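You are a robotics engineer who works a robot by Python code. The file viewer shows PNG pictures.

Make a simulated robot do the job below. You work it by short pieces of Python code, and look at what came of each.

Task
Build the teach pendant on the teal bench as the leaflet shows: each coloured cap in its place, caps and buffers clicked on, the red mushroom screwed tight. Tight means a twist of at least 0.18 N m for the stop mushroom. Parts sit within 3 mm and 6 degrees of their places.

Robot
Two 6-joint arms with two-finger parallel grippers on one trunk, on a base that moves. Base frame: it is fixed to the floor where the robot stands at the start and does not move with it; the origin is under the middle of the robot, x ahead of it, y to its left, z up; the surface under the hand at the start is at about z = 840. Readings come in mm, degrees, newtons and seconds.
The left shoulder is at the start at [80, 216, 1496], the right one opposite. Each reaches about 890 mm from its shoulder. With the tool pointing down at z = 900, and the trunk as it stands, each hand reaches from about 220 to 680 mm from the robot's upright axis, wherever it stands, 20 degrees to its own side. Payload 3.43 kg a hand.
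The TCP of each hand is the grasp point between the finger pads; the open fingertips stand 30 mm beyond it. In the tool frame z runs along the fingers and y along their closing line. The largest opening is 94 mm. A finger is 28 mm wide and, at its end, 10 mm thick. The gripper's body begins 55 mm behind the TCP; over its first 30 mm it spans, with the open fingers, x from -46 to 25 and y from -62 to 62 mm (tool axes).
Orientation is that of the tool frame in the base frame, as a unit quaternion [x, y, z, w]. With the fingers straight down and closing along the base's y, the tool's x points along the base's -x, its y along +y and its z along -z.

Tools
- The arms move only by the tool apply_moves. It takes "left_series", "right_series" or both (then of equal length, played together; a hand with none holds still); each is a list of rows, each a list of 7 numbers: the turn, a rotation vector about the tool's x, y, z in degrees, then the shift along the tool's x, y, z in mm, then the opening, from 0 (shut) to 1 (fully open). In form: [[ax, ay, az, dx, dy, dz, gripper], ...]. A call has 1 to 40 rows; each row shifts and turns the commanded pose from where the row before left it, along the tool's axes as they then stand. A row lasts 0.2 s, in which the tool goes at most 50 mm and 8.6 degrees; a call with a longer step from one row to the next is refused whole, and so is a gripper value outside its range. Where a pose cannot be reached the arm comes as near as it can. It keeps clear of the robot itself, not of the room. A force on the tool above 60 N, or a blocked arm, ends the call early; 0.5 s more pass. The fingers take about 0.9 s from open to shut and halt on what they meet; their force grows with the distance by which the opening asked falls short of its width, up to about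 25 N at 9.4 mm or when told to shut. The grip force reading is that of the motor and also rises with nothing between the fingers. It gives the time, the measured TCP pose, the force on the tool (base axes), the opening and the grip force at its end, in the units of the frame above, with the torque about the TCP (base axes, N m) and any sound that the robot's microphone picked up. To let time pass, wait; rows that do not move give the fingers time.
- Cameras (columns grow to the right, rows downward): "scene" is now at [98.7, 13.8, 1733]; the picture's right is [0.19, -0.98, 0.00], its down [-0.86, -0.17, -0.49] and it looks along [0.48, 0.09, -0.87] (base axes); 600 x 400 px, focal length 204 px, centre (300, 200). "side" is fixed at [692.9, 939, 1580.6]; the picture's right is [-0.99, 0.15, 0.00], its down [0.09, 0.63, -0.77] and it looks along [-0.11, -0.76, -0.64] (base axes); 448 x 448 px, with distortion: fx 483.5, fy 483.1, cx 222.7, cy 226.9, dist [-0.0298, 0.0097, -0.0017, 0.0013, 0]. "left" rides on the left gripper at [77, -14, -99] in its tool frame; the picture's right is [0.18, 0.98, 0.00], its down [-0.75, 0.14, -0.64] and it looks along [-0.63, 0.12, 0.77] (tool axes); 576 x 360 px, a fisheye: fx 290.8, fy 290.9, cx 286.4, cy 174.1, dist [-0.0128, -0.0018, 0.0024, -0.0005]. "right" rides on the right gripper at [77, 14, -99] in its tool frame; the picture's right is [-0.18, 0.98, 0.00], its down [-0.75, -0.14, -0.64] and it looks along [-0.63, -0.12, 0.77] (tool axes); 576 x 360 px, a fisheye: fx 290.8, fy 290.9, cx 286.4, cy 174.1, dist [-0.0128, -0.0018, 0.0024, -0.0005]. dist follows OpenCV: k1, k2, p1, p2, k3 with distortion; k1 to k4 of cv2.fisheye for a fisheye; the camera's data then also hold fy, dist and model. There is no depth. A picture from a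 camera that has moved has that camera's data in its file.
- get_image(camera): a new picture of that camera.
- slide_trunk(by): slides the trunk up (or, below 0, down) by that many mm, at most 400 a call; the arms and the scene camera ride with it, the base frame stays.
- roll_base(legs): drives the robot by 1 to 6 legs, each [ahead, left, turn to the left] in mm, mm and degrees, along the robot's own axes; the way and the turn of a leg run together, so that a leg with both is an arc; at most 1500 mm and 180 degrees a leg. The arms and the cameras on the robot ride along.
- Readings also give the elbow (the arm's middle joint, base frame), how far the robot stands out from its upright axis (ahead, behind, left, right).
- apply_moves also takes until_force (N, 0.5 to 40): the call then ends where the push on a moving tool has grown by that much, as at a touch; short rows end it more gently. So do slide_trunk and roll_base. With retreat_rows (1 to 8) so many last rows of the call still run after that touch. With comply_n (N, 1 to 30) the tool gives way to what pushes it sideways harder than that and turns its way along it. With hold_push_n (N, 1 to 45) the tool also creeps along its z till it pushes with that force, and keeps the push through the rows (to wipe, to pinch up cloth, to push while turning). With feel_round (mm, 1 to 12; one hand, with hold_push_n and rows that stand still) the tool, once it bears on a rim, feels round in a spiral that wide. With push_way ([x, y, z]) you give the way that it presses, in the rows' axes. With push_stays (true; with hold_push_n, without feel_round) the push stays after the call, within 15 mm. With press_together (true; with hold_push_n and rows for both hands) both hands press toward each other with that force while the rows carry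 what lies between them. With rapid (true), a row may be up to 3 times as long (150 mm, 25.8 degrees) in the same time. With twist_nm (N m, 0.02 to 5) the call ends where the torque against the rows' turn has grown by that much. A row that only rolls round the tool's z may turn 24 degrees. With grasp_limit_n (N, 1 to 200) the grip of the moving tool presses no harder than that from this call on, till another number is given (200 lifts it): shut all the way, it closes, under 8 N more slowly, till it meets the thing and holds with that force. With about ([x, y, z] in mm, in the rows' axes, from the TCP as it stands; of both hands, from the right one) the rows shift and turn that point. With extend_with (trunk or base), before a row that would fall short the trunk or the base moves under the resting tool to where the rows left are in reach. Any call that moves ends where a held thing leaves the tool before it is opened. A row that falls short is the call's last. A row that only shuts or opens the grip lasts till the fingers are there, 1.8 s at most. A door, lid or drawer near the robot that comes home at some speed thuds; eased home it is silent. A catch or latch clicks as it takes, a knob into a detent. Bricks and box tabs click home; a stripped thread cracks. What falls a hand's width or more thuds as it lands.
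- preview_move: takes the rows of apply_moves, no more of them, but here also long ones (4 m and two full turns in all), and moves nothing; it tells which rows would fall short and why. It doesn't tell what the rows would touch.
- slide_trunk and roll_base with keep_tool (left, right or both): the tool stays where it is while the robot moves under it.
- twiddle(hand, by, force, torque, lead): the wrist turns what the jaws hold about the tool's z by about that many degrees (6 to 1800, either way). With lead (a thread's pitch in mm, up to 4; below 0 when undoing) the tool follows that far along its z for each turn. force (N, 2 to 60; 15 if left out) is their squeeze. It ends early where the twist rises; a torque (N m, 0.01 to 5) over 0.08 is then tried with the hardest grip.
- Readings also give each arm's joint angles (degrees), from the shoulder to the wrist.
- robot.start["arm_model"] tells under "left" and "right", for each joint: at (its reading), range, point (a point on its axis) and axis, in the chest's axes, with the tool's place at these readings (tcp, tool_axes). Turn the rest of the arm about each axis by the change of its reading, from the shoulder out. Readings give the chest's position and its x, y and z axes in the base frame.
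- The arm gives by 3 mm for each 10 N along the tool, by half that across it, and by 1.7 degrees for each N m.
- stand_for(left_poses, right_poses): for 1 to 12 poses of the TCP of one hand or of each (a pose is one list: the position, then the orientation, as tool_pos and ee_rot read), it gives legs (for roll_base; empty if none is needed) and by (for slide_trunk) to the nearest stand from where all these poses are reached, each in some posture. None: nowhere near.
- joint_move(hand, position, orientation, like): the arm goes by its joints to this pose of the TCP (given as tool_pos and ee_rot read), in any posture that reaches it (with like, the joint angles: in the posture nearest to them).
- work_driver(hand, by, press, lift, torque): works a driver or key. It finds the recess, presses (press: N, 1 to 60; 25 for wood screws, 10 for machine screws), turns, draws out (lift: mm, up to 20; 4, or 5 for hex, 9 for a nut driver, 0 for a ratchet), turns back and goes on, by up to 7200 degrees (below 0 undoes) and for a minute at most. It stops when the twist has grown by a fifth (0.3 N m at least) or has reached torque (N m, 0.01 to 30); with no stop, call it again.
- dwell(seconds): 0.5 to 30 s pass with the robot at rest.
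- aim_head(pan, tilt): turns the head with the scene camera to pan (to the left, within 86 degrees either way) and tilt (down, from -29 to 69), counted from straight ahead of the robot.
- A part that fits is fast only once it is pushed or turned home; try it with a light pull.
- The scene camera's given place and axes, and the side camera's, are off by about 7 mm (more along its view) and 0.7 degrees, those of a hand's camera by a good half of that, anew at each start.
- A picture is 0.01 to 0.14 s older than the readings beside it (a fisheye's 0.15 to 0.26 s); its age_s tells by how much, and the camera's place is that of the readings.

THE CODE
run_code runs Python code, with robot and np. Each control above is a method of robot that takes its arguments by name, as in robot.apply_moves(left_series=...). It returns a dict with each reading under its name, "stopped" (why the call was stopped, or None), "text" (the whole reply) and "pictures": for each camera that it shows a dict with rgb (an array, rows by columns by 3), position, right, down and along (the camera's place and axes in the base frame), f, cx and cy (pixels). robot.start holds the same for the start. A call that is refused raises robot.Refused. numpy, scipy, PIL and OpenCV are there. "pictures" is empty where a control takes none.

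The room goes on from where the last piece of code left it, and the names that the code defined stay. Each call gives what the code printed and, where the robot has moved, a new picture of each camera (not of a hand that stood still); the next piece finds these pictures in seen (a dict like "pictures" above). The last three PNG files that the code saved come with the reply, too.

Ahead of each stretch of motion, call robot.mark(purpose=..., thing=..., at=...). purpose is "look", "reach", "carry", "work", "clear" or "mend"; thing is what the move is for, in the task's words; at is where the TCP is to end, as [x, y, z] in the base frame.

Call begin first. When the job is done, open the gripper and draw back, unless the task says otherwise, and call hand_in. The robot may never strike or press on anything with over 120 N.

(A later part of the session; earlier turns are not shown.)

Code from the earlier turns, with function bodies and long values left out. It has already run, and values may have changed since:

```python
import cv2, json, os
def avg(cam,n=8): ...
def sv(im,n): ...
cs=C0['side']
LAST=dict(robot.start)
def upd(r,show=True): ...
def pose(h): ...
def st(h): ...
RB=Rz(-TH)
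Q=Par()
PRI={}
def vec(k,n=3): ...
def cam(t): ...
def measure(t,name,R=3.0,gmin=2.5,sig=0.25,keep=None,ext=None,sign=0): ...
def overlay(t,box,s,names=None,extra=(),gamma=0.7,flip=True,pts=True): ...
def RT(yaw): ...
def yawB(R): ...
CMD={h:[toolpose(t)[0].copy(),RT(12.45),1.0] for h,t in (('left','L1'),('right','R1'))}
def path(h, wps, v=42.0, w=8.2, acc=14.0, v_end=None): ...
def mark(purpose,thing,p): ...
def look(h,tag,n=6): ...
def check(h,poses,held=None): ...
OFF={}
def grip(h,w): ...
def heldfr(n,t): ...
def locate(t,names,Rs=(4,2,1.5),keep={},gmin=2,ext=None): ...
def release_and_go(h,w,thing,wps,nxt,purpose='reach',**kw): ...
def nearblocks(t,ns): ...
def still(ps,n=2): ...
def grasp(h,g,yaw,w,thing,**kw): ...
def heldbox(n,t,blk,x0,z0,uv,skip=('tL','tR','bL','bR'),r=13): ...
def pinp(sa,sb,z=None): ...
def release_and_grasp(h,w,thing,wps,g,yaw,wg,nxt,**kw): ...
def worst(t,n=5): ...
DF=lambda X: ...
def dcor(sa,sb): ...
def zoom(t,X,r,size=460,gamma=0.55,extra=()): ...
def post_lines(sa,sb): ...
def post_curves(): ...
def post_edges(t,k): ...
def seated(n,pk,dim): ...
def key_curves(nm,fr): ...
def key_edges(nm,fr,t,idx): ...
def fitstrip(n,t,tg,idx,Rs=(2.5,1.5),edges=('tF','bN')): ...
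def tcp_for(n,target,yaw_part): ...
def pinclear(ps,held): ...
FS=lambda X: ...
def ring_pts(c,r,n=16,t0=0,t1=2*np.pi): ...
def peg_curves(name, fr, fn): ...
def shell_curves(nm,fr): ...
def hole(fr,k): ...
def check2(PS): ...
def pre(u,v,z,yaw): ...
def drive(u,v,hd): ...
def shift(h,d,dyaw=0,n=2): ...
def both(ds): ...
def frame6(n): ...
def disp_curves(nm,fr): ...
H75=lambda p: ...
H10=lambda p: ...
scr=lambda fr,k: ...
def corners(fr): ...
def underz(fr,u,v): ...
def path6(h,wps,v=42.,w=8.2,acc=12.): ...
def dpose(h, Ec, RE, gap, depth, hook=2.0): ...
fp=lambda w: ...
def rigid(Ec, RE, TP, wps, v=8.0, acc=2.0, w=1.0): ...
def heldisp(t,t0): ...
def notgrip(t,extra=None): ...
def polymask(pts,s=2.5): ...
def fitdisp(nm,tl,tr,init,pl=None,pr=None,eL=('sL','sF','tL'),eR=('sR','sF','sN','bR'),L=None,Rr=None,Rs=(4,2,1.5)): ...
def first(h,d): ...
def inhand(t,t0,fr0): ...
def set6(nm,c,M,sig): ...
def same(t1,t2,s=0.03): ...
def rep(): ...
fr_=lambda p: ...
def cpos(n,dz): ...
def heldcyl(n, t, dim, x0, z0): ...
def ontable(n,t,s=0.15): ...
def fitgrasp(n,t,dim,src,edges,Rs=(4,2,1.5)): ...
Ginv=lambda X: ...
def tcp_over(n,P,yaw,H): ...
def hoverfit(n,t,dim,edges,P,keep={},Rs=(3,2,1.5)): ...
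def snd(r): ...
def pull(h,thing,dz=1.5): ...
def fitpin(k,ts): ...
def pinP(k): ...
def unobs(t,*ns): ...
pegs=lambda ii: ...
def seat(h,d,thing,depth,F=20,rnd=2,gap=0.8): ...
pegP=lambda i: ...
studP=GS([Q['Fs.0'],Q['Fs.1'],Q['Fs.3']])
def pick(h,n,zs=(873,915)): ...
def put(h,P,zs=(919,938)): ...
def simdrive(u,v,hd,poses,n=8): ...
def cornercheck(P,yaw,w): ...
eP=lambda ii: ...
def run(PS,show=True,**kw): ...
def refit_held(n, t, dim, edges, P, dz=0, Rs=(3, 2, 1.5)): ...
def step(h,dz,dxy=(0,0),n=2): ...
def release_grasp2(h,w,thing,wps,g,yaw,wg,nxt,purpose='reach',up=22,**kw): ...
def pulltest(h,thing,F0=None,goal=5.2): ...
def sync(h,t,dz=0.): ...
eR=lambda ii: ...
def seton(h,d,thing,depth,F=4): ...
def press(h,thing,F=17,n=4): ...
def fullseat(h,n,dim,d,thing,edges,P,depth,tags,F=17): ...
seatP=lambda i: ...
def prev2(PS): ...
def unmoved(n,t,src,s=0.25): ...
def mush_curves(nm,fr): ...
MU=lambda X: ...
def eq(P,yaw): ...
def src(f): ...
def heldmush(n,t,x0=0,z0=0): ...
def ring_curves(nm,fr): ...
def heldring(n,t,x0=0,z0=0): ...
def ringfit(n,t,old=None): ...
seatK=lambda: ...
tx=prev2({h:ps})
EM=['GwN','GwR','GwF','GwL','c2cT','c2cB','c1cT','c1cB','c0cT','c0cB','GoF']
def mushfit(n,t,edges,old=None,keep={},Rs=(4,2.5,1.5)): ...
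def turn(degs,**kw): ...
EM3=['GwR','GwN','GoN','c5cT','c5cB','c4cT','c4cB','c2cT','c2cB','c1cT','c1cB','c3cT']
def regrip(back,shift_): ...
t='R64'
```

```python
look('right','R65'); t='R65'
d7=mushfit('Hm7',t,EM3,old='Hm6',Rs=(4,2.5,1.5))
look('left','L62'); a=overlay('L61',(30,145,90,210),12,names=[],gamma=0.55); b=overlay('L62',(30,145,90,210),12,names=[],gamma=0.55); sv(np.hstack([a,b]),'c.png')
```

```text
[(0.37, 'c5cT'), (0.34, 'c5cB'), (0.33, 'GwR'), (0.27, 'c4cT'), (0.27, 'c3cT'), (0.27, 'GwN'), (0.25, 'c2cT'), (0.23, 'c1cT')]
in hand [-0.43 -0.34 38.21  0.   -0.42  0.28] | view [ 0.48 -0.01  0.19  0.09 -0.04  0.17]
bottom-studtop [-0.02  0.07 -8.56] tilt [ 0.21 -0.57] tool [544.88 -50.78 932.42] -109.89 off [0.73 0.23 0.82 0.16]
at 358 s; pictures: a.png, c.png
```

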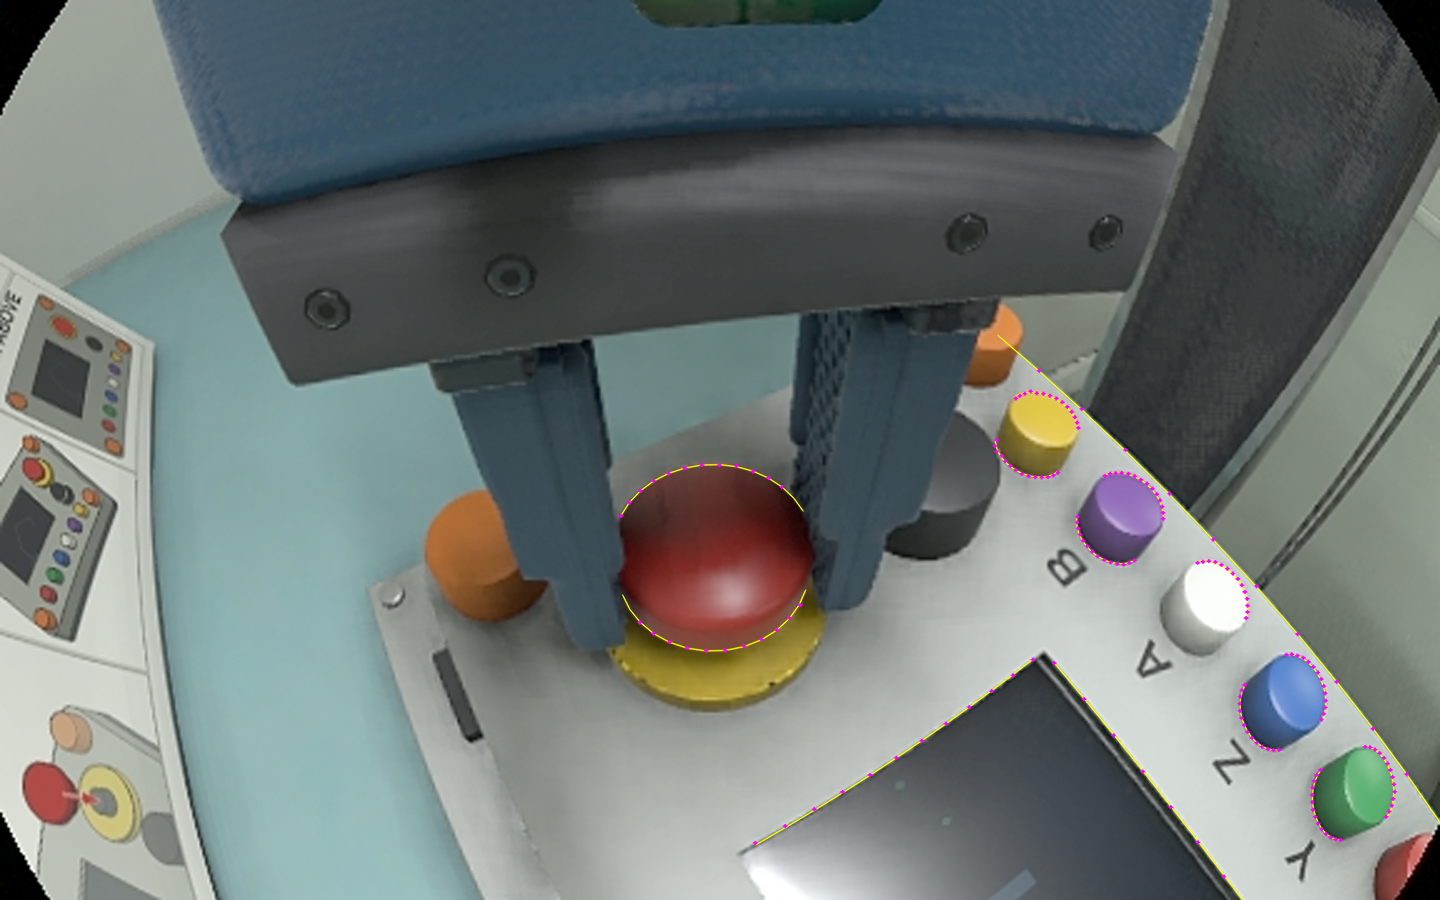

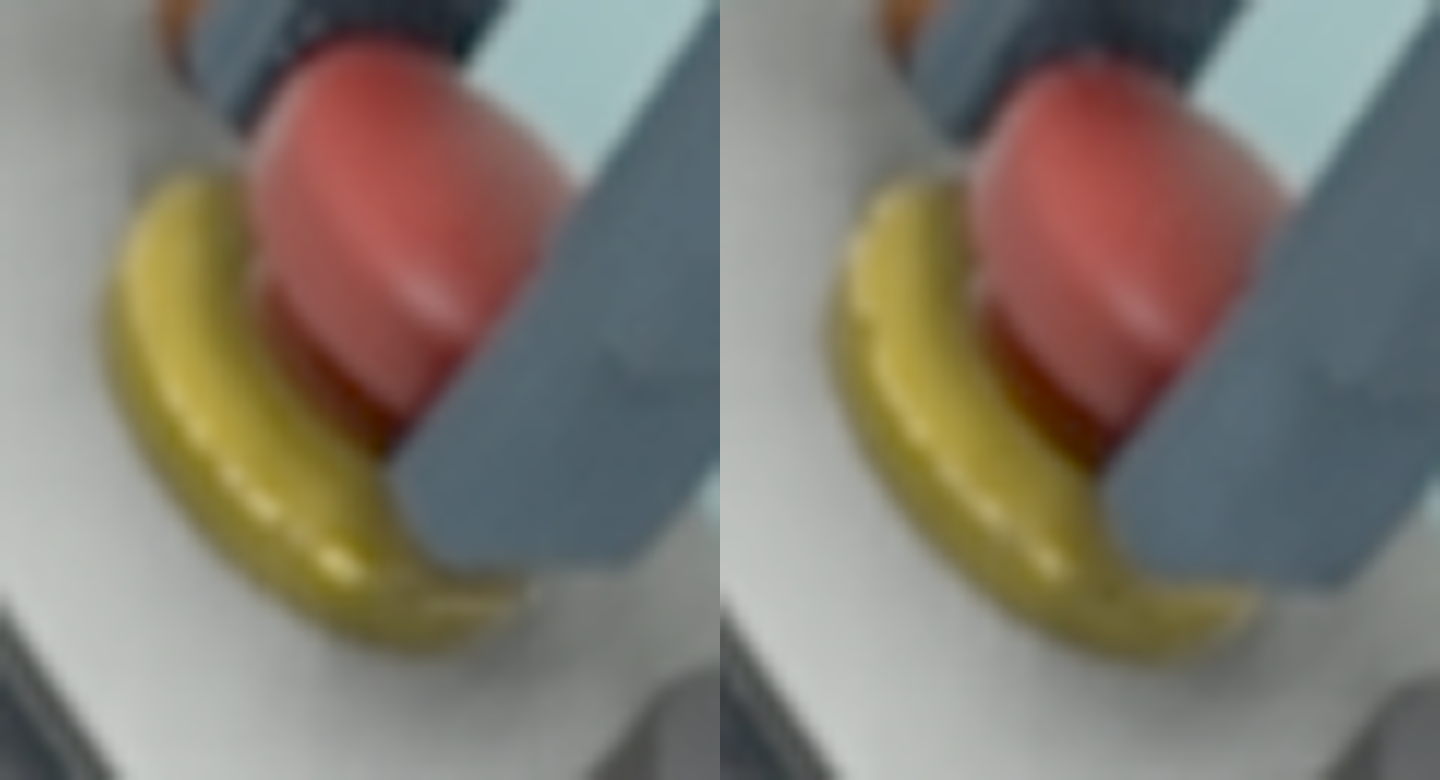

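```python
mark('work','red mushroom',[studP[0],studP[1],932.])
r=regrip(310,[-0.15,0.0,1.3])
look('right','R66'); t='R66'; d6=mushfit('Hm8',t,EM,old='Hm6',Rs=(4,2.5,1.5))
assert np.hypot(*d6[:2])<1.2
Q['Hm.0'],Q['Hm.1']=Q['Hm8.0'],Q['Hm8.1']
r=turn([5]+[9]*33+[6,2,0,0],hold_push_n=3,twist_nm=0.2)
```

```text
stopped: None | t 362.7
right uvz [544.9 -51.  932.1] yaw -159.95 zax [-0.25  0.21] F [-0.  -0.3  0.5] T [ 0.01 -0.    0.01] w 38.3 gf 25.1 q [-50.5, 8.3, 0.0, 95.5, 0.2, -103.7, -155.2]
{'left_mean force': [-0.06, -0.04, 0.31], 'right_mean force': [-0.18, -0.28, 0.68], "right joints allow a turn about the tool's z of": [320.0, -10.0]}
[(0.53, 'GwL'), (0.44, 'c0cT'), (0.41, 'c2cT'), (0.35, 'c1cT'), (0.34, 'Hm8R66HcT'), (0.3, 'GwN'), (0.21, 'GwR'), (0.19, 'c2cB')]
in hand [-0.48 -0.32 38.1   0.   -0.36  0.04] | view [ 0.25  0.09  0.12  0.07 -0.14  0.09]
bottom-studtop [ 0.27  0.22 -8.1 ] tilt [ 0.14 -0.66] tool [545.37 -51.16 932.78] -159.88 off [ 0.51 -0.13  0.68  0.07]
stopped: stopped in row 34 (right hand): the torque grew by the amount asked; the commanded pose is now the measured one | t 369.9
right uvz [544.4 -49.4 931.3] yaw -85.12 zax [-0.08  0.08] F [-0.  -0.1  0. ] T [ 0.06 -0.08 -0.15] w 38.3 gf 24.8 q [-50.7, 8.4, 0.0, 95.2, 0.1, -103.6, 130.0]
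{"right joints allow a turn about the tool's z of": [40.0, -300.0]}
at 370 s; pictures: scene, right, side, a.png
```

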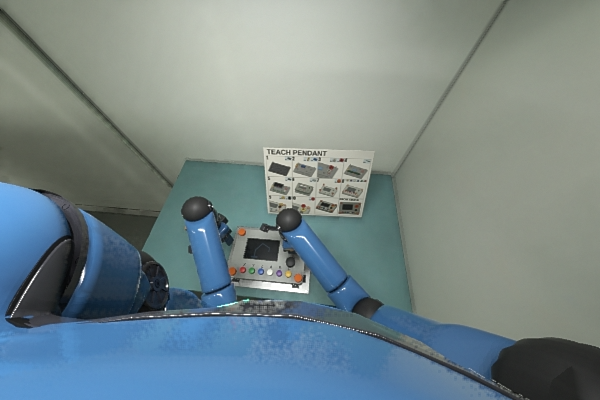

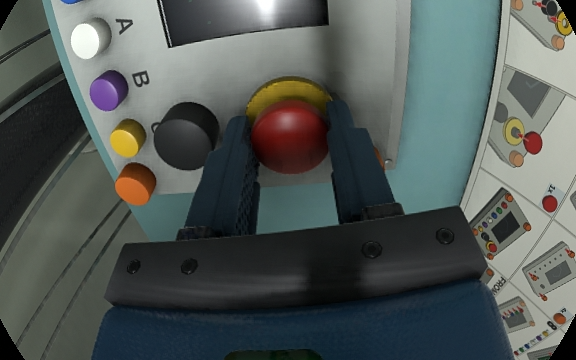

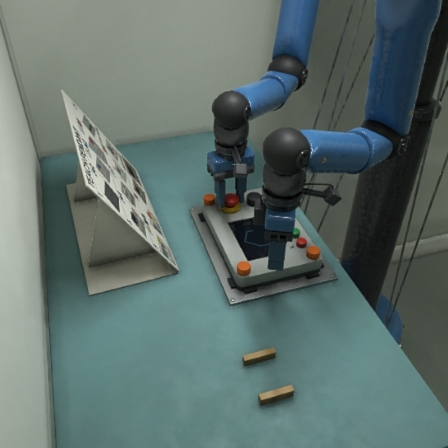

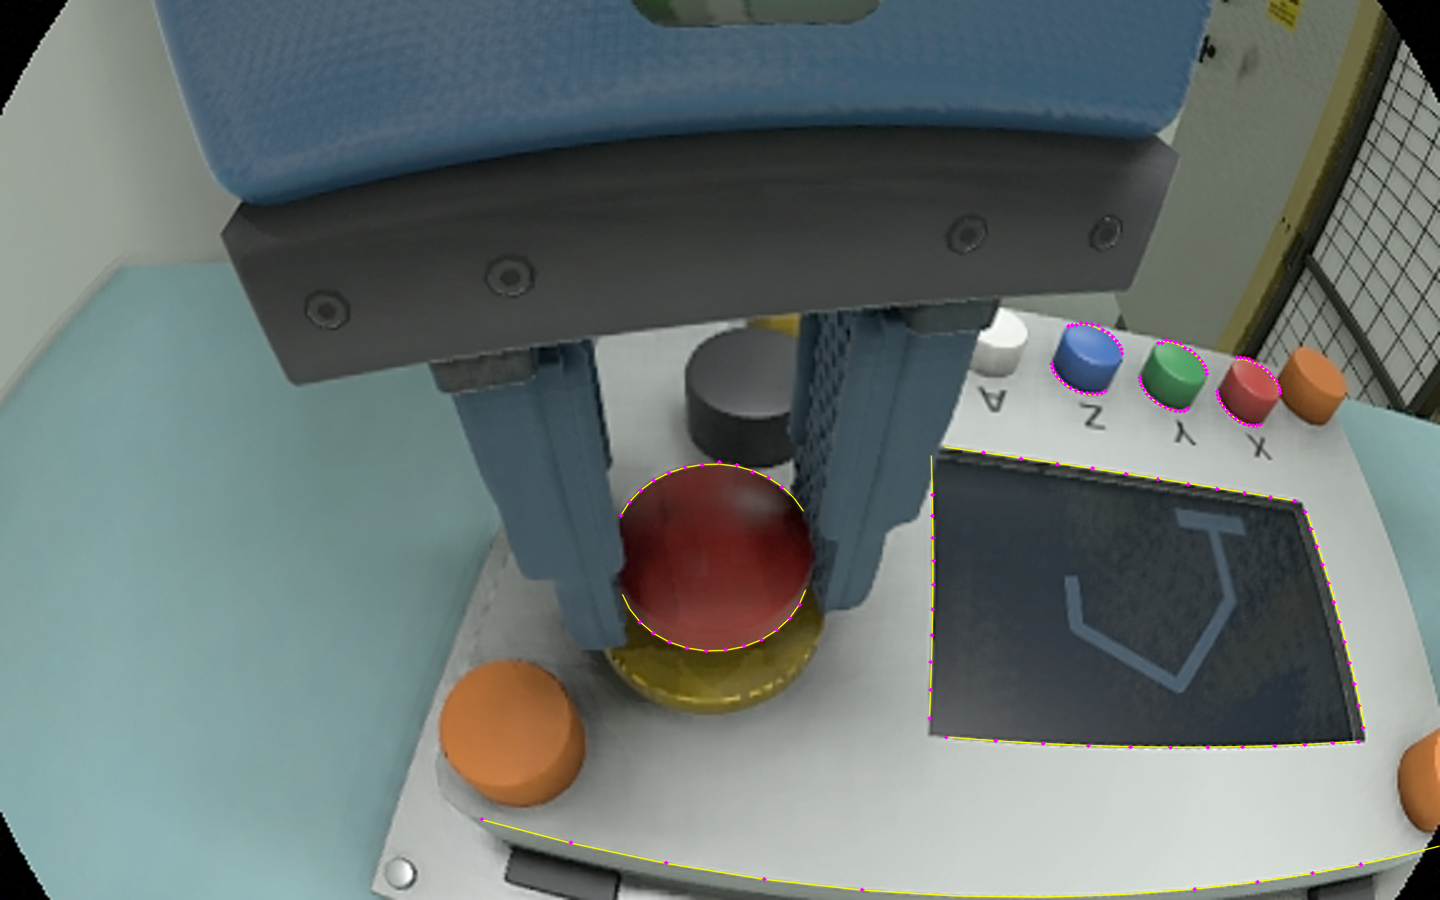

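```python
def tz(r): return r['right_wrist_torque'][2]
mark('work','red mushroom',[studP[0],studP[1],931.5])
tot=0; Tz=-0.15; log=[]
for i in range(8):
    a=2.5 if Tz<0.12 else 1.5
    r=turn([a/2,a/2,0,0]); tot+=a; Tz=tz(r); log.append((tot,Tz,LAST['right_joint angles'][-1],r.get('heard')))
    if Tz>=0.25 or r.get('heard') or r['stopped']: break
print(log)
```

```text
stopped: None | t 371.4
right uvz [544.8 -49.3 931.4] yaw -86.52 zax [-0.08  0.09] F [-0.3  0.  -0.2] T [-0.03 -0.    0.26] w 38.3 gf 24.8 q [-50.6, 8.4, 0.0, 95.1, 0.2, -103.5, 131.4]
{'left_mean force': [-0.14, -0.21, -0.03], 'right_mean force': [-1.1, -0.12, 0.25], "right joints allow a turn about the tool's z of": [40.0, -300.0]}
[(2.5, 0.26, 131.4, None)]
at 371 s; pictures: scene, side
```

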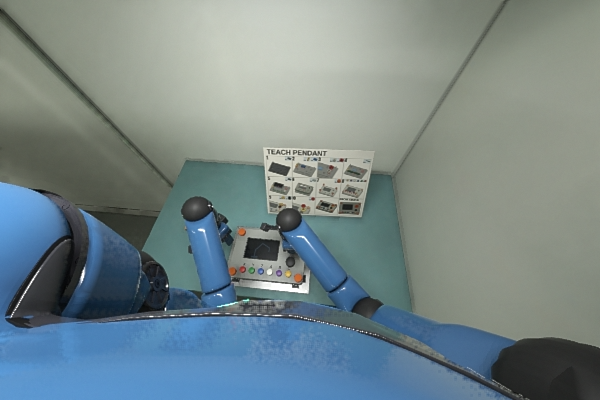

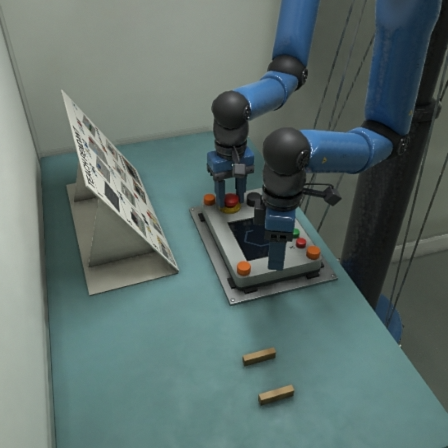

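```python
Ts=[]
for i in range(2):
    r=upd(robot.dwell(seconds=0.5),False); Ts.append(r['right_wrist_torque'][2])
print(Ts); st('right')
look('right','R67'); t='R67'
d8=mushfit('Hm9',t,['GwR','GwN','GwF','kScT','kScB','c5cT','c5cB','c4cT','c4cB','c3cT','GoR'],old='Hm8',Rs=(4,2.5,1.5))
```

```text
[0.22, 0.16]
right uvz [544.8 -49.3 931.4] yaw -86.59 zax [-0.08  0.09] F [-1.6 -0.1 -0.5] T [0.02 0.09 0.16] w 38.3 gf 25.3 q [-50.6, 8.4, 0.0, 95.1, 0.2, -103.5, 131.5]
[(0.78, 'kScB'), (0.35, 'kScT'), (0.29, 'c5cT'), (0.24, 'c4cT'), (0.24, 'c3cT'), (0.23, 'Hm9R67HcB'), (0.19, 'GwN'), (0.16, 'Hm9R67HcT')]
in hand [-0.62 -0.33 38.53  0.   -0.34  0.45] | view [-0.02 -0.58 -0.2  -0.02 -0.06  0.04]
bottom-studtop [-0.    0.14 -9.59] tilt [ 0.4  -0.49] tool [544.8  -50.3  931.72] -86.58 off [-0.03 -1.    0.32 -0.07]
at 372 s; pictures: scene, side, a.png
```

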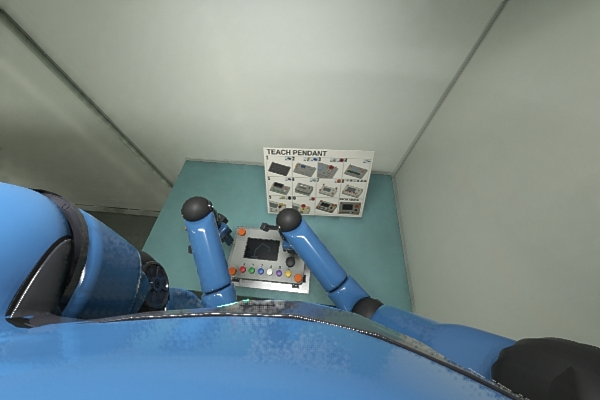

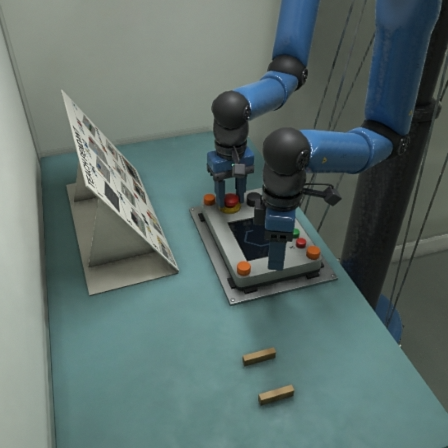

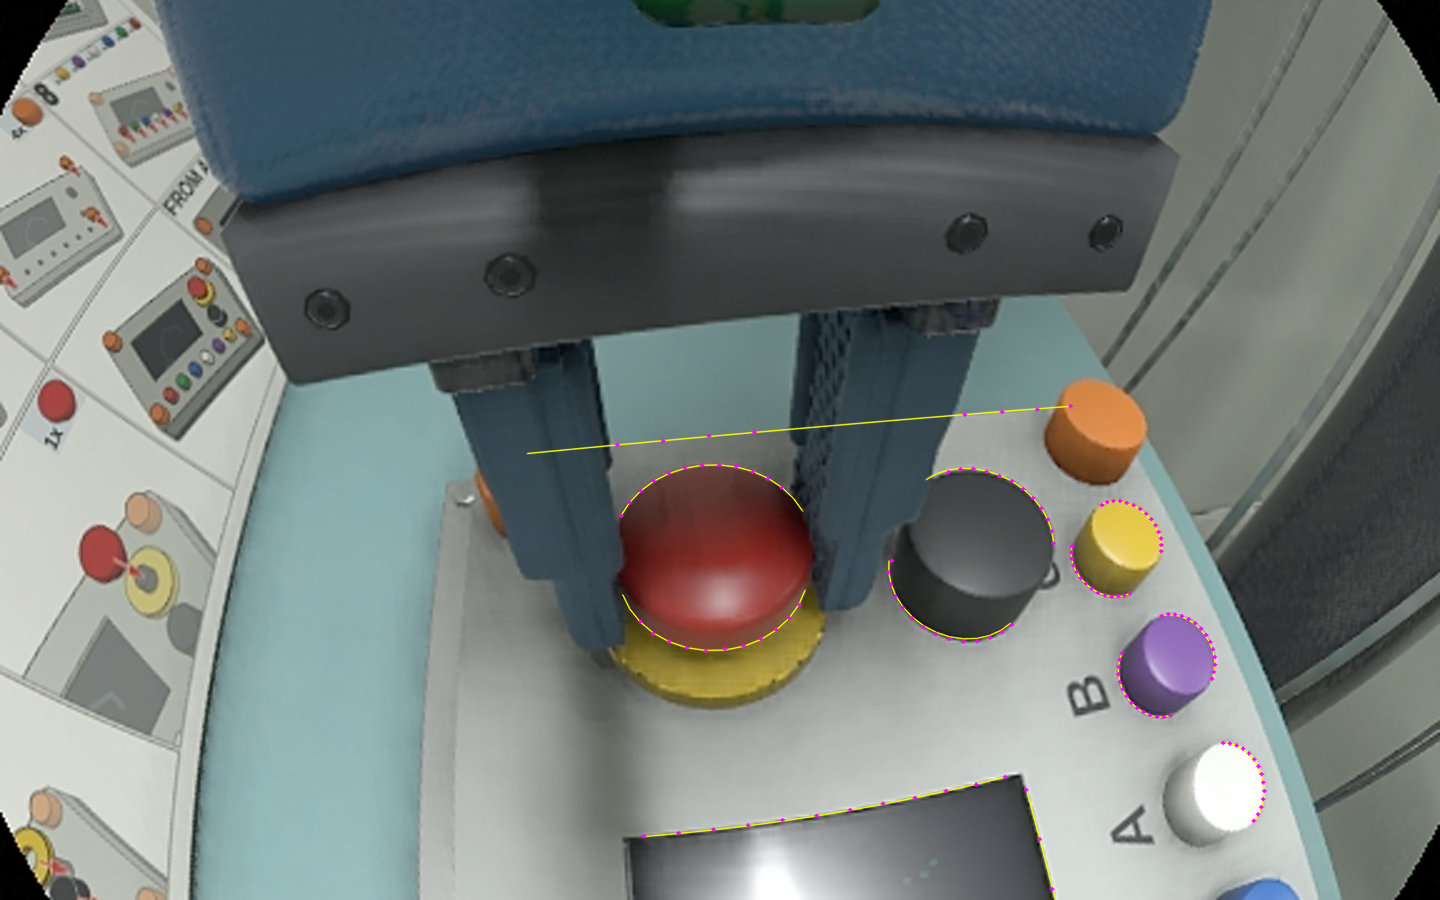

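```python
mark('work','red mushroom',[studP[0],studP[1],931.5])
r=turn([1,1,1,0]); print(tz(r),r.get('heard'))
r=upd(robot.dwell(seconds=0.5),False); print(r['right_wrist_torque'],r['right_joint angles'][-1],r.get('heard'))
```

```text
stopped: None | t 373.4
right uvz [544.4 -49.3 931.4] yaw -89.52 zax [-0.15  0.17] F [-1.7 -0.4  0. ] T [0.03 0.11 0.34] w 38.3 gf 25.0 q [-50.7, 8.4, 0.0, 95.2, 0.2, -103.5, 134.5]
{"right joints allow a turn about the tool's z of": [30.0, -300.0]}
0.34 None
[-0.07, -0.06, 0.26] 134.6 None
at 374 s; pictures: scene, right, side
```

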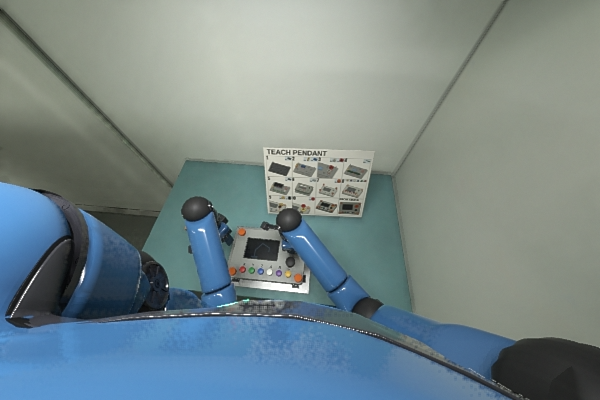

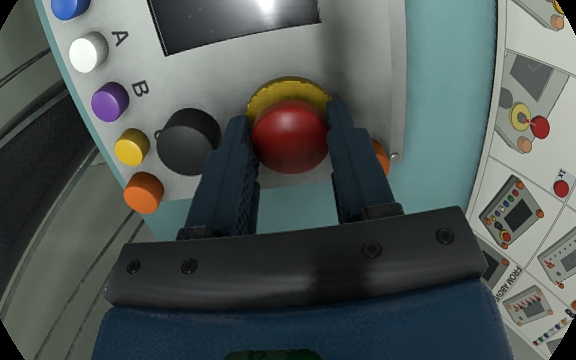

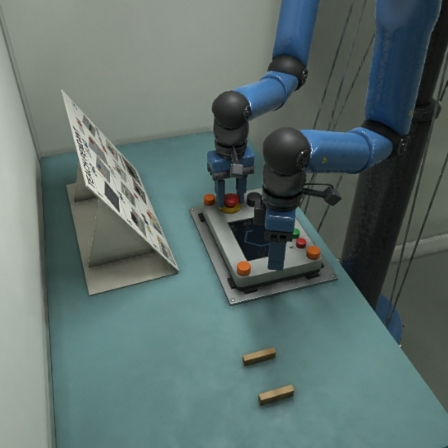

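```python
h='right'; p0=CMD[h][0].copy(); y0=yawB(CMD[h][1]); OFF[h]=np.zeros(4); OFF['left']=np.zeros(4)
g0=CMD[h][2]; CMD[h][2]=47/94
psR=path(h,[(p0[0],p0[1],p0[2]+20,y0,47),(p0[0]-2,p0[1]-25,975,y0+1,52),(535,-150,995,y0+4,62),(530,-235,1000,y0+6,66)],v=42,acc=10); CMD[h][2]=g0
psL=path('left',[(548,300,995,-25,60)],v=22,acc=7)
psR=[grip(h,47)]+psR; psL=[tuple(CMD['left'])]*2+psL
print(len(psR),len(psL),check('right',psR),check('left',psL),check2({'left':psL,'right':psR})); tx=prev2({'right':psR,'left':psL}); print(tx[:300]); assert 'short' not in tx
print([np.r_[p,yawB(R)].round(0).tolist() for p,R,g in psR])
mark('clear','red mushroom',psR[-1][0]); r=run({'right':still(psR,2),'left':psL}); print(r.get('heard'))
cs=avg('side',8); cc=avg('scene',8); cl=look('left','L63'); cr=look('right','R68')
sv(cv2.resize(cs['rgb'][165:315,175:350].astype(np.uint8),None,fx=7,fy=7,interpolation=cv2.INTER_CUBIC),'a.png')
sv(cv2.resize(cc['rgb'][140:310,190:390].astype(np.uint8),None,fx=6,fy=6,interpolation=cv2.INTER_CUBIC),'b.png')
sv(overlay('L63',(0,0,576,360),2.5,names=[]),'c.png')
```

```text
10 9 {'leaf': 145, 'wallR': 130, 'wallF': 378, 'other': 70, 'tipz': 901, 'arm': -18} {'leaf': 216, 'wallR': 540, 'wallF': 369, 'other': 70, 'tipz': 942, 'arm': -12} 70
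left hand would fall short: row 7 (row 7: joint 5 at its end (1 is at the shoulder); short by 21.0 mm and 0.0 degrees; the last pose is in reach with the trunk moved by 50.0 mm; with extend_with the robot looks for a place from which the rows are in reach)
right hand would fall short: row 6, 7 (row 
Traceback (most recent call last):
  File "code221", line 6, in <module>
    print(len(psR),len(psL),check('right',psR),check('left',psL),check2({'left':psL,'right':psR})); tx=prev2({'right':psR,'left':psL}); print(tx[:300]); assert 'short' not in tx
                                                                                                                                                                ^^^^^^^^^^^^^^^^^
AssertionError
at 374 s; pictures: scene, side
```

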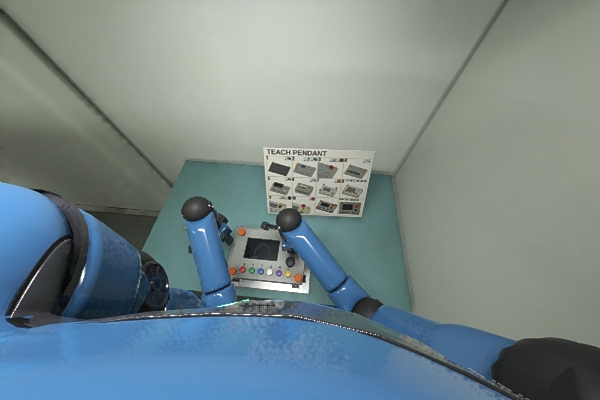

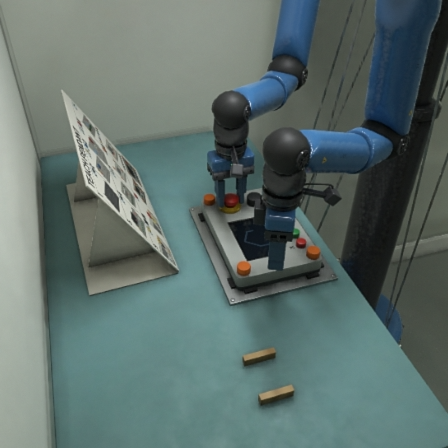

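```python
h='right'; p0=CMD[h][0].copy(); y0=yawB(CMD[h][1])
g0=CMD[h][2]; CMD[h][2]=47/94
psR=path(h,[(p0[0],p0[1],p0[2]+20,y0,47),(p0[0]-2,p0[1]-25,968,y0+1,52),(535,-150,970,y0+4,62),(530,-240,970,y0+6,66)],v=42,acc=10); CMD[h][2]=g0
psL=path('left',[(535,310,968,-25,60)],v=22,acc=7)
psR=[grip(h,47)]+psR; psL=[tuple(CMD['left'])]*2+psL
print(len(psR),len(psL),check('right',psR),check('left',psL),check2({'left':psL,'right':psR})); tx=prev2({'right':psR,'left':psL}); print(tx[:300]); assert 'short' not in tx
print([np.r_[p,yawB(R)].round(0).tolist() for p,R,g in psR])
mark('clear','red mushroom',psR[-1][0]); r=run({'right':[psR[0]]},show=False); print(r.get('heard'),r['right_grip_width'])
r=run({'right':still(psR[1:],2),'left':psL[1:]}); print(r.get('heard'))
cs=avg('side',8); cc=avg('scene',8); cl=look('left','L63'); cr=look('right','R68')
sv(cv2.resize(cs['rgb'][165:315,175:350].astype(np.uint8),None,fx=7,fy=7,interpolation=cv2.INTER_CUBIC),'a.png')
sv(cv2.resize(cc['rgb'][140:310,190:390].astype(np.uint8),None,fx=6,fy=6,interpolation=cv2.INTER_CUBIC),'b.png')
sv(overlay('L63',(0,0,576,360),2.5,names=[]),'c.png')
```

```text
10 10 {'leaf': 145, 'wallR': 126, 'wallF': 378, 'other': 70, 'tipz': 901, 'arm': 11} {'leaf': 216, 'wallR': 540, 'wallF': 382, 'other': 70, 'tipz': 938, 'arm': 11} 70
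every row is in reach
[[544.0, -49.0, 931.0, -90.0], [544.0, -49.0, 940.0, -90.0], [544.0, -52.0, 958.0, -89.0], [542.0, -77.0, 968.0, -88.0], [539.0, -112.0, 970.0, -87.0], [535.0, -150.0, 970.0, -86.0], [533.0, -186.0, 970.0, -85.0], [531.0, -213.0, 970.0, -84.0], [530.0, -231.0, 970.0, -84.0], [530.0, -240.0, 970.0, -84.0]]
None 47.1
stopped: None | t 378.3
right uvz [ 527.1 -240.6  969.8] yaw -84.06 zax [ 0.08 -0.08] F [ 0.1 -0.5  0.3] T [ 0.01 -0.01  0.01] w 65.1 gf 0.1 q [-25.6, -9.0, 0.0, 121.4, -0.2, -112.3, 103.9]
left uvz [535.3 309.3 971.7] yaw -25.37 zax [0.18 0.18] F [-0.9  0.1 -1.3] T [ 0.02  0.01 -0.01] w 59.7 gf 0.0 q [48.4, -3.7, 0.0, 116.5, -0.2, -112.7, -68.1]
{'left_mean force': [-0.11, 0.01, -0.19], 'right_mean force': [0.0, -0.26, 0.28]}
None
at 378 s; pictures: scene, right, left, side, a.png, b.png, c.png
```

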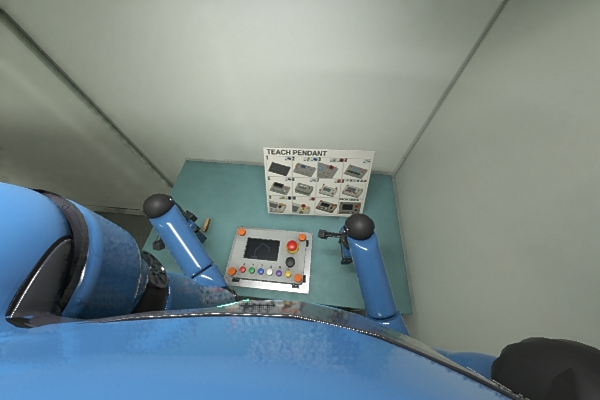

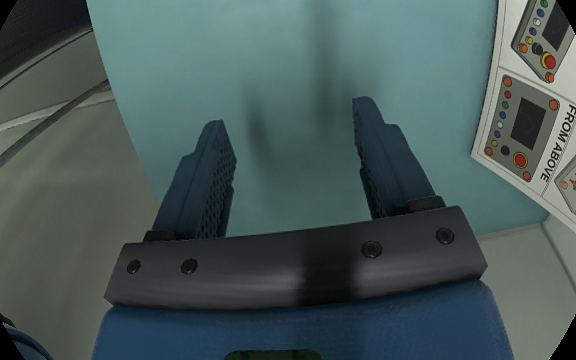

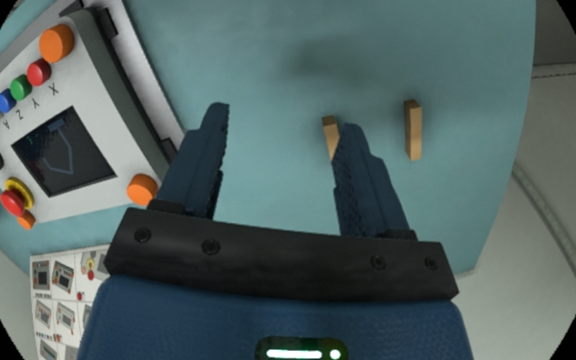

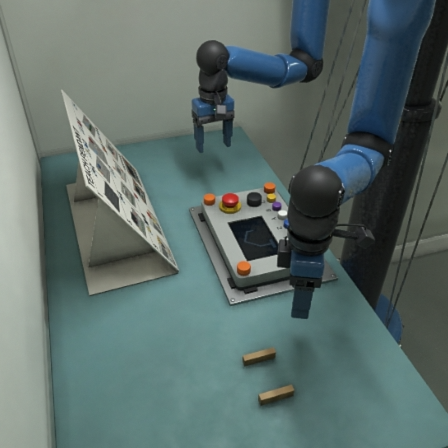

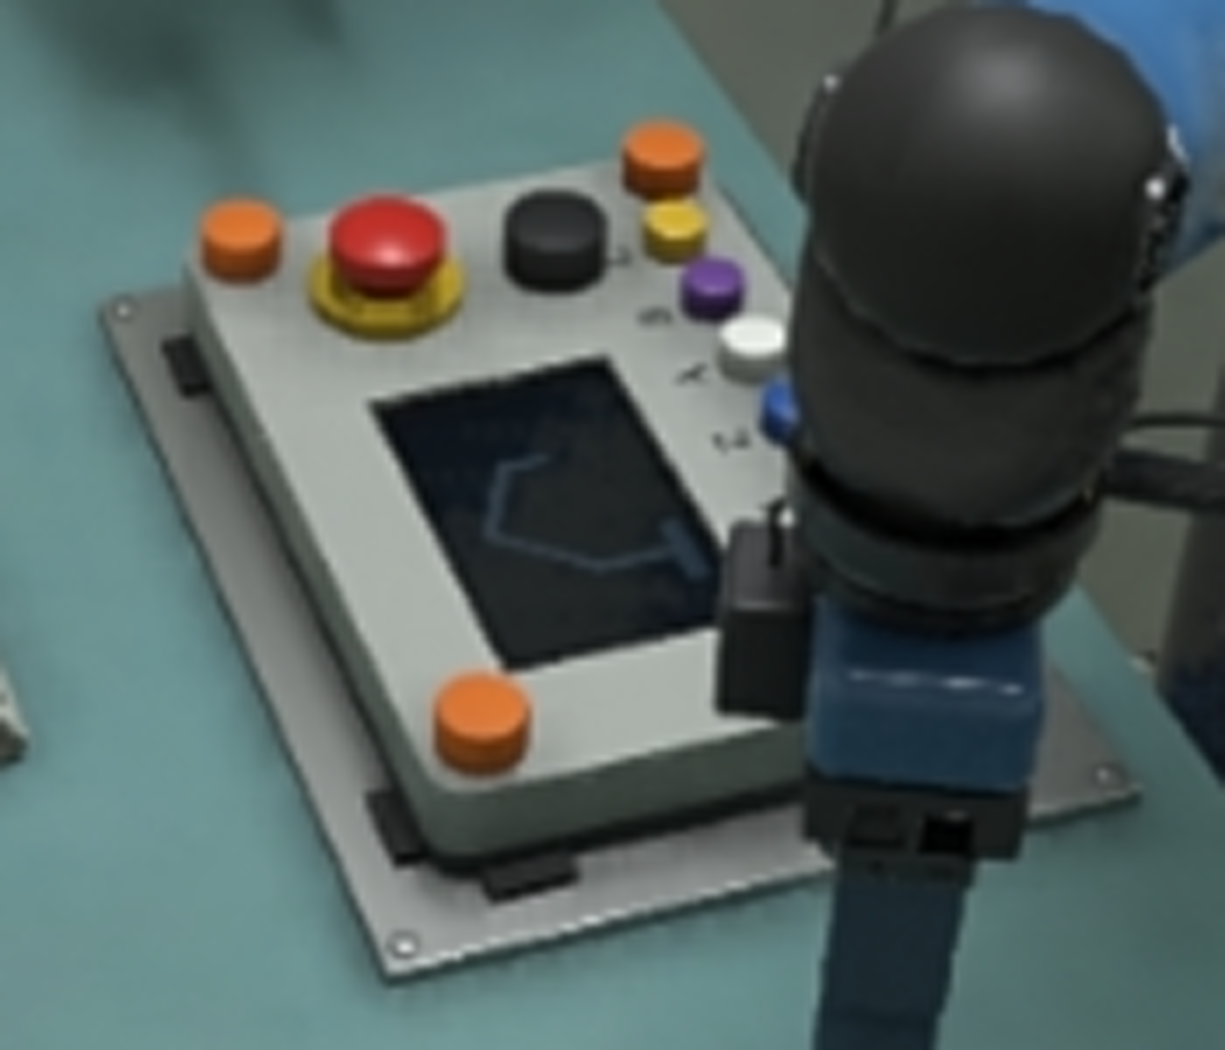

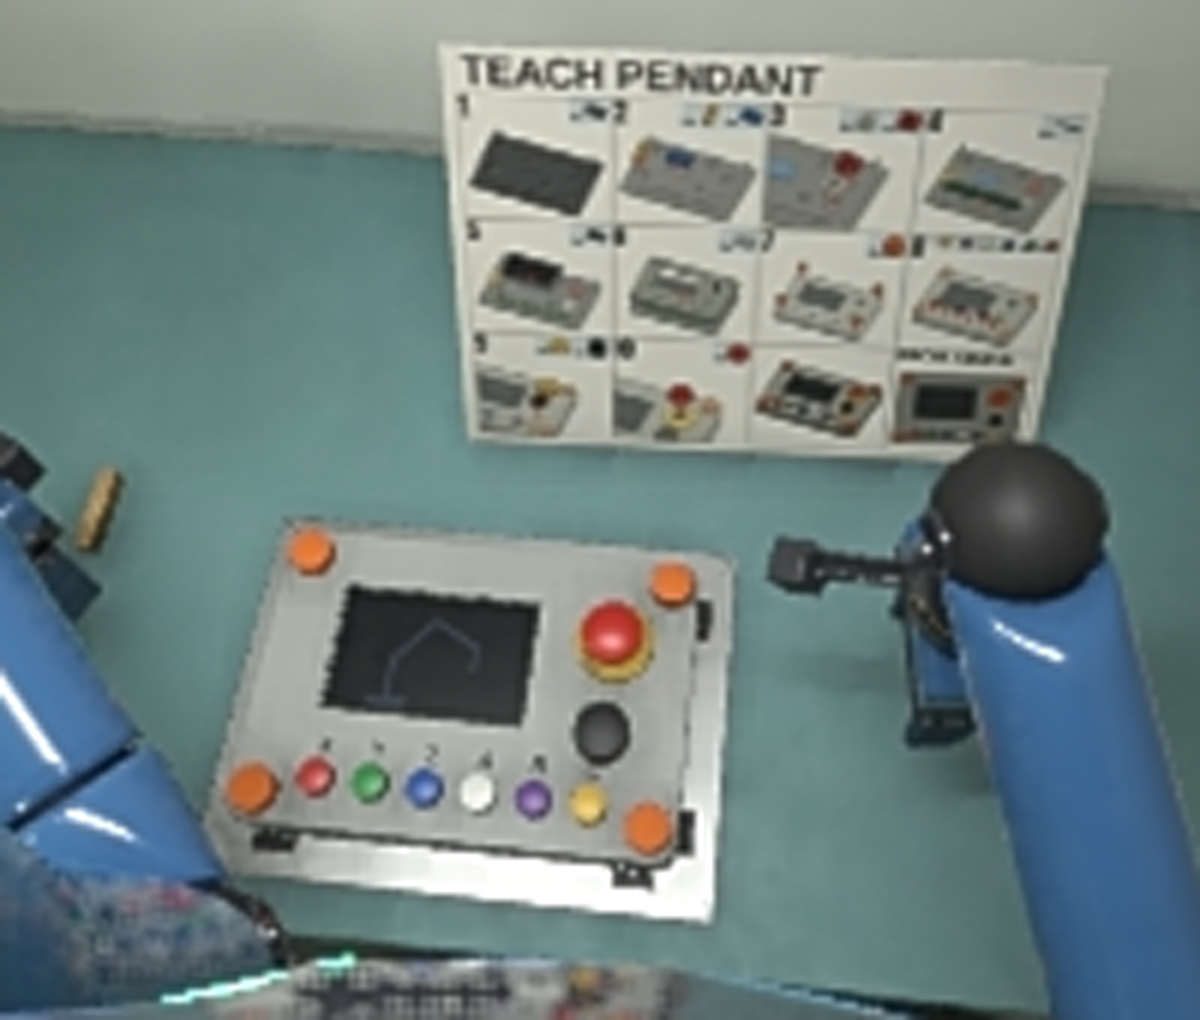

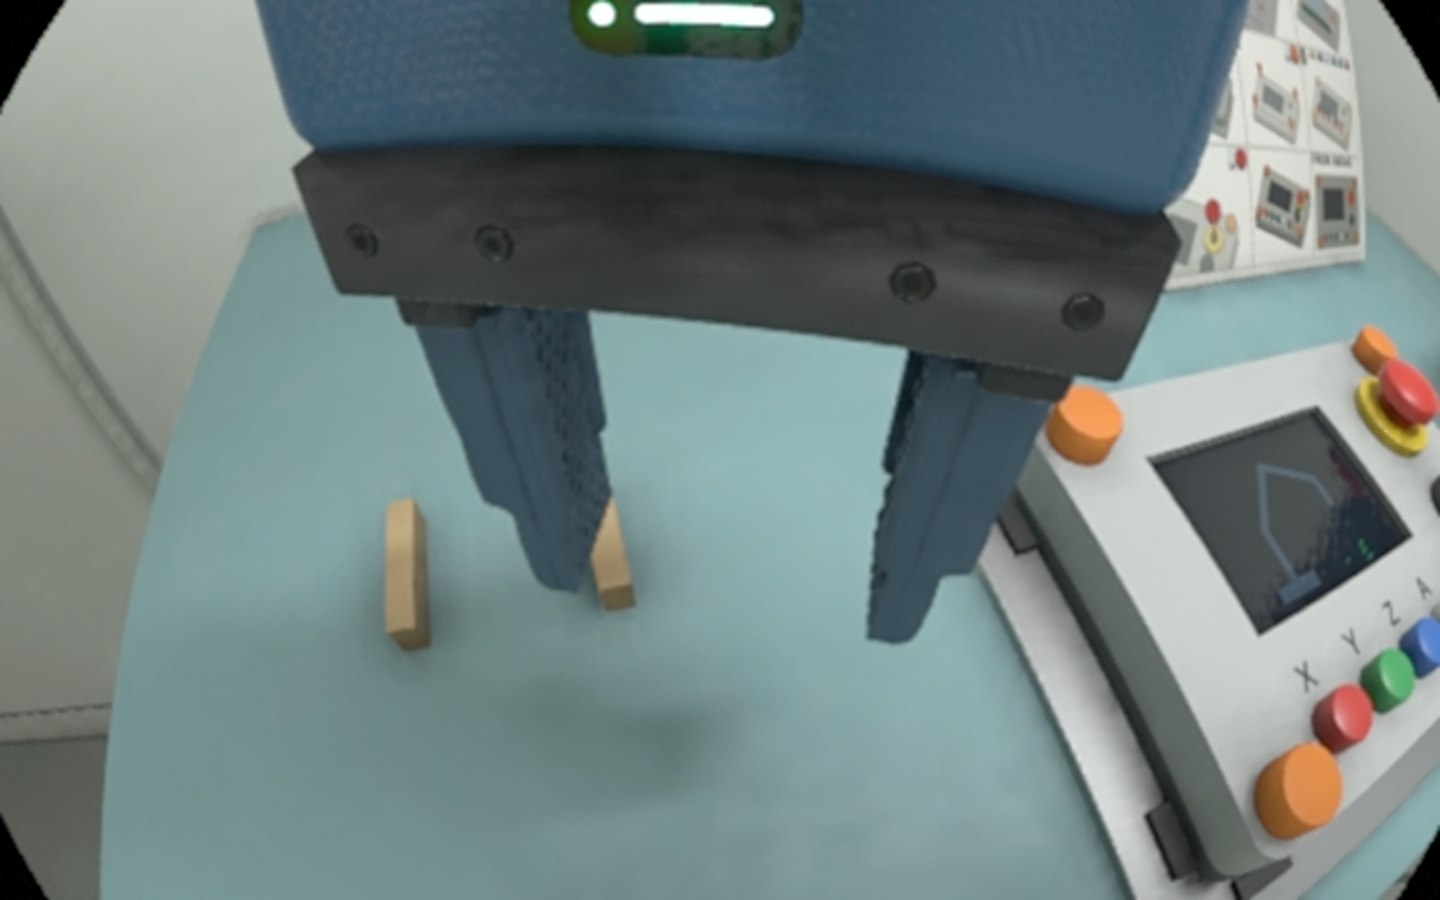

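```python
t='L63'
locate(t,['jigL','jigN','jigF'],Rs=(3,2,1.5)); print(vec('d'+t,6).round(2))
names=['GwN','GwR','GwF','GwL','GoF','c0cT','c0cB','c1cT','c1cB','c2cB','bNLcT','bNLcB','bFLcT','bFLcB']
for n in names: measure(t,n,2.5)
worst(t,20)
sv(overlay(t,(0,0,220,260),5,pts=False),'a.png')
c=cam('R68'); im=c['rgb'][0:200,460:576].astype(np.uint8); sv(cv2.resize(np.ascontiguousarray(np.rot90(im,1)),None,fx=6,fy=6,interpolation=cv2.INTER_CUBIC),'b.png')
```

```text
[-1.06  0.71 -0.1   0.01  0.02 -0.02]
[(1.34, 'c2cB'), (0.85, 'GwF'), (0.75, 'c1cB'), (0.73, 'bNLcB'), (0.73, 'GwR'), (0.7, 'bNLcT'), (0.65, 'bFLcB'), (0.64, 'c0cT'), (0.6, 'c1cT'), (0.59, 'GoF'), (0.46, 'GwN'), (0.41, 'c0cB'), (0.4, 'bFLcT'), (0.14, 'jigN'), (0.14, 'GwL'), (0.07, 'jigL')]
at 378 s; pictures: a.png, b.png
```

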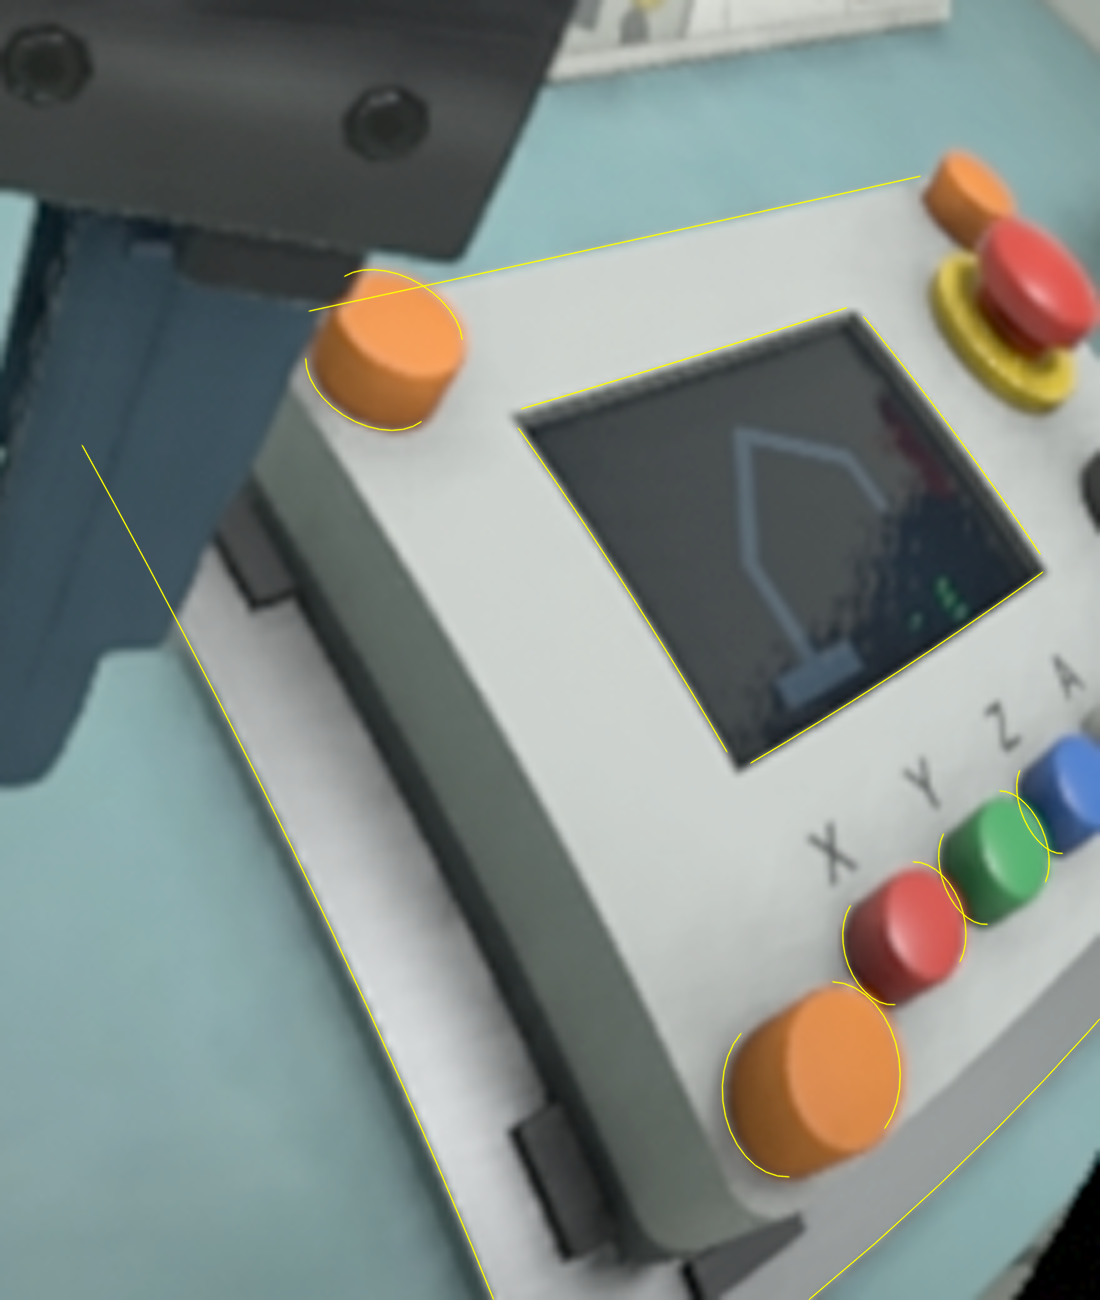

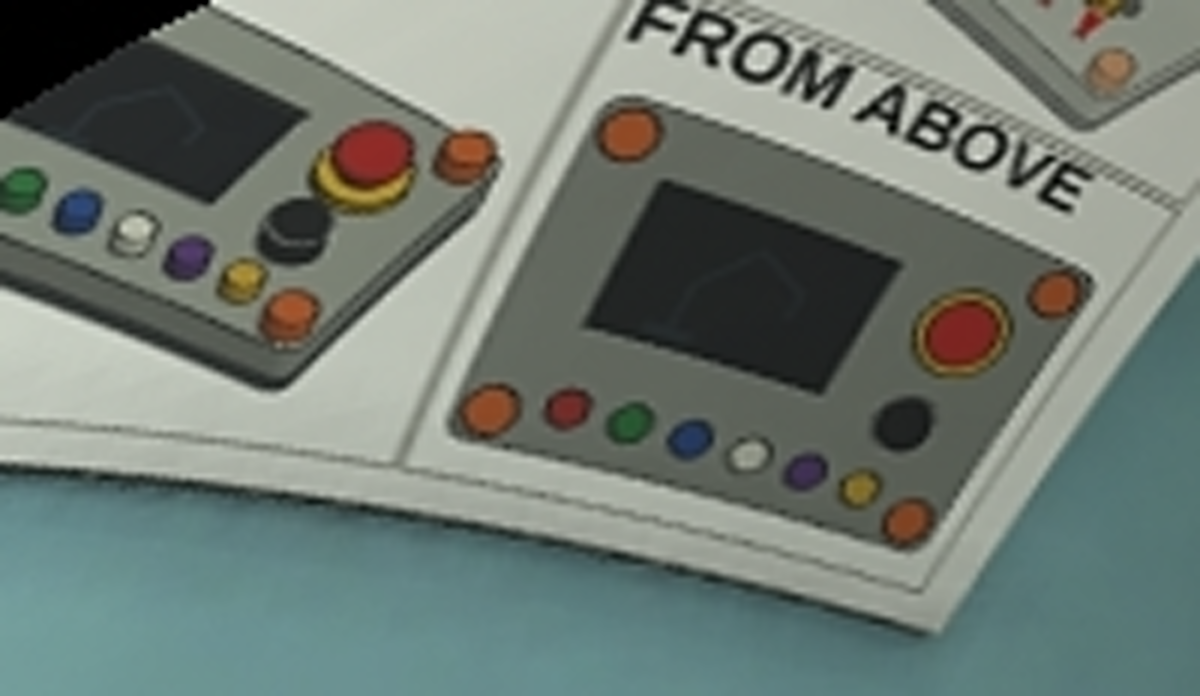

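Request:
hand_in()

```text
Handed in.
```

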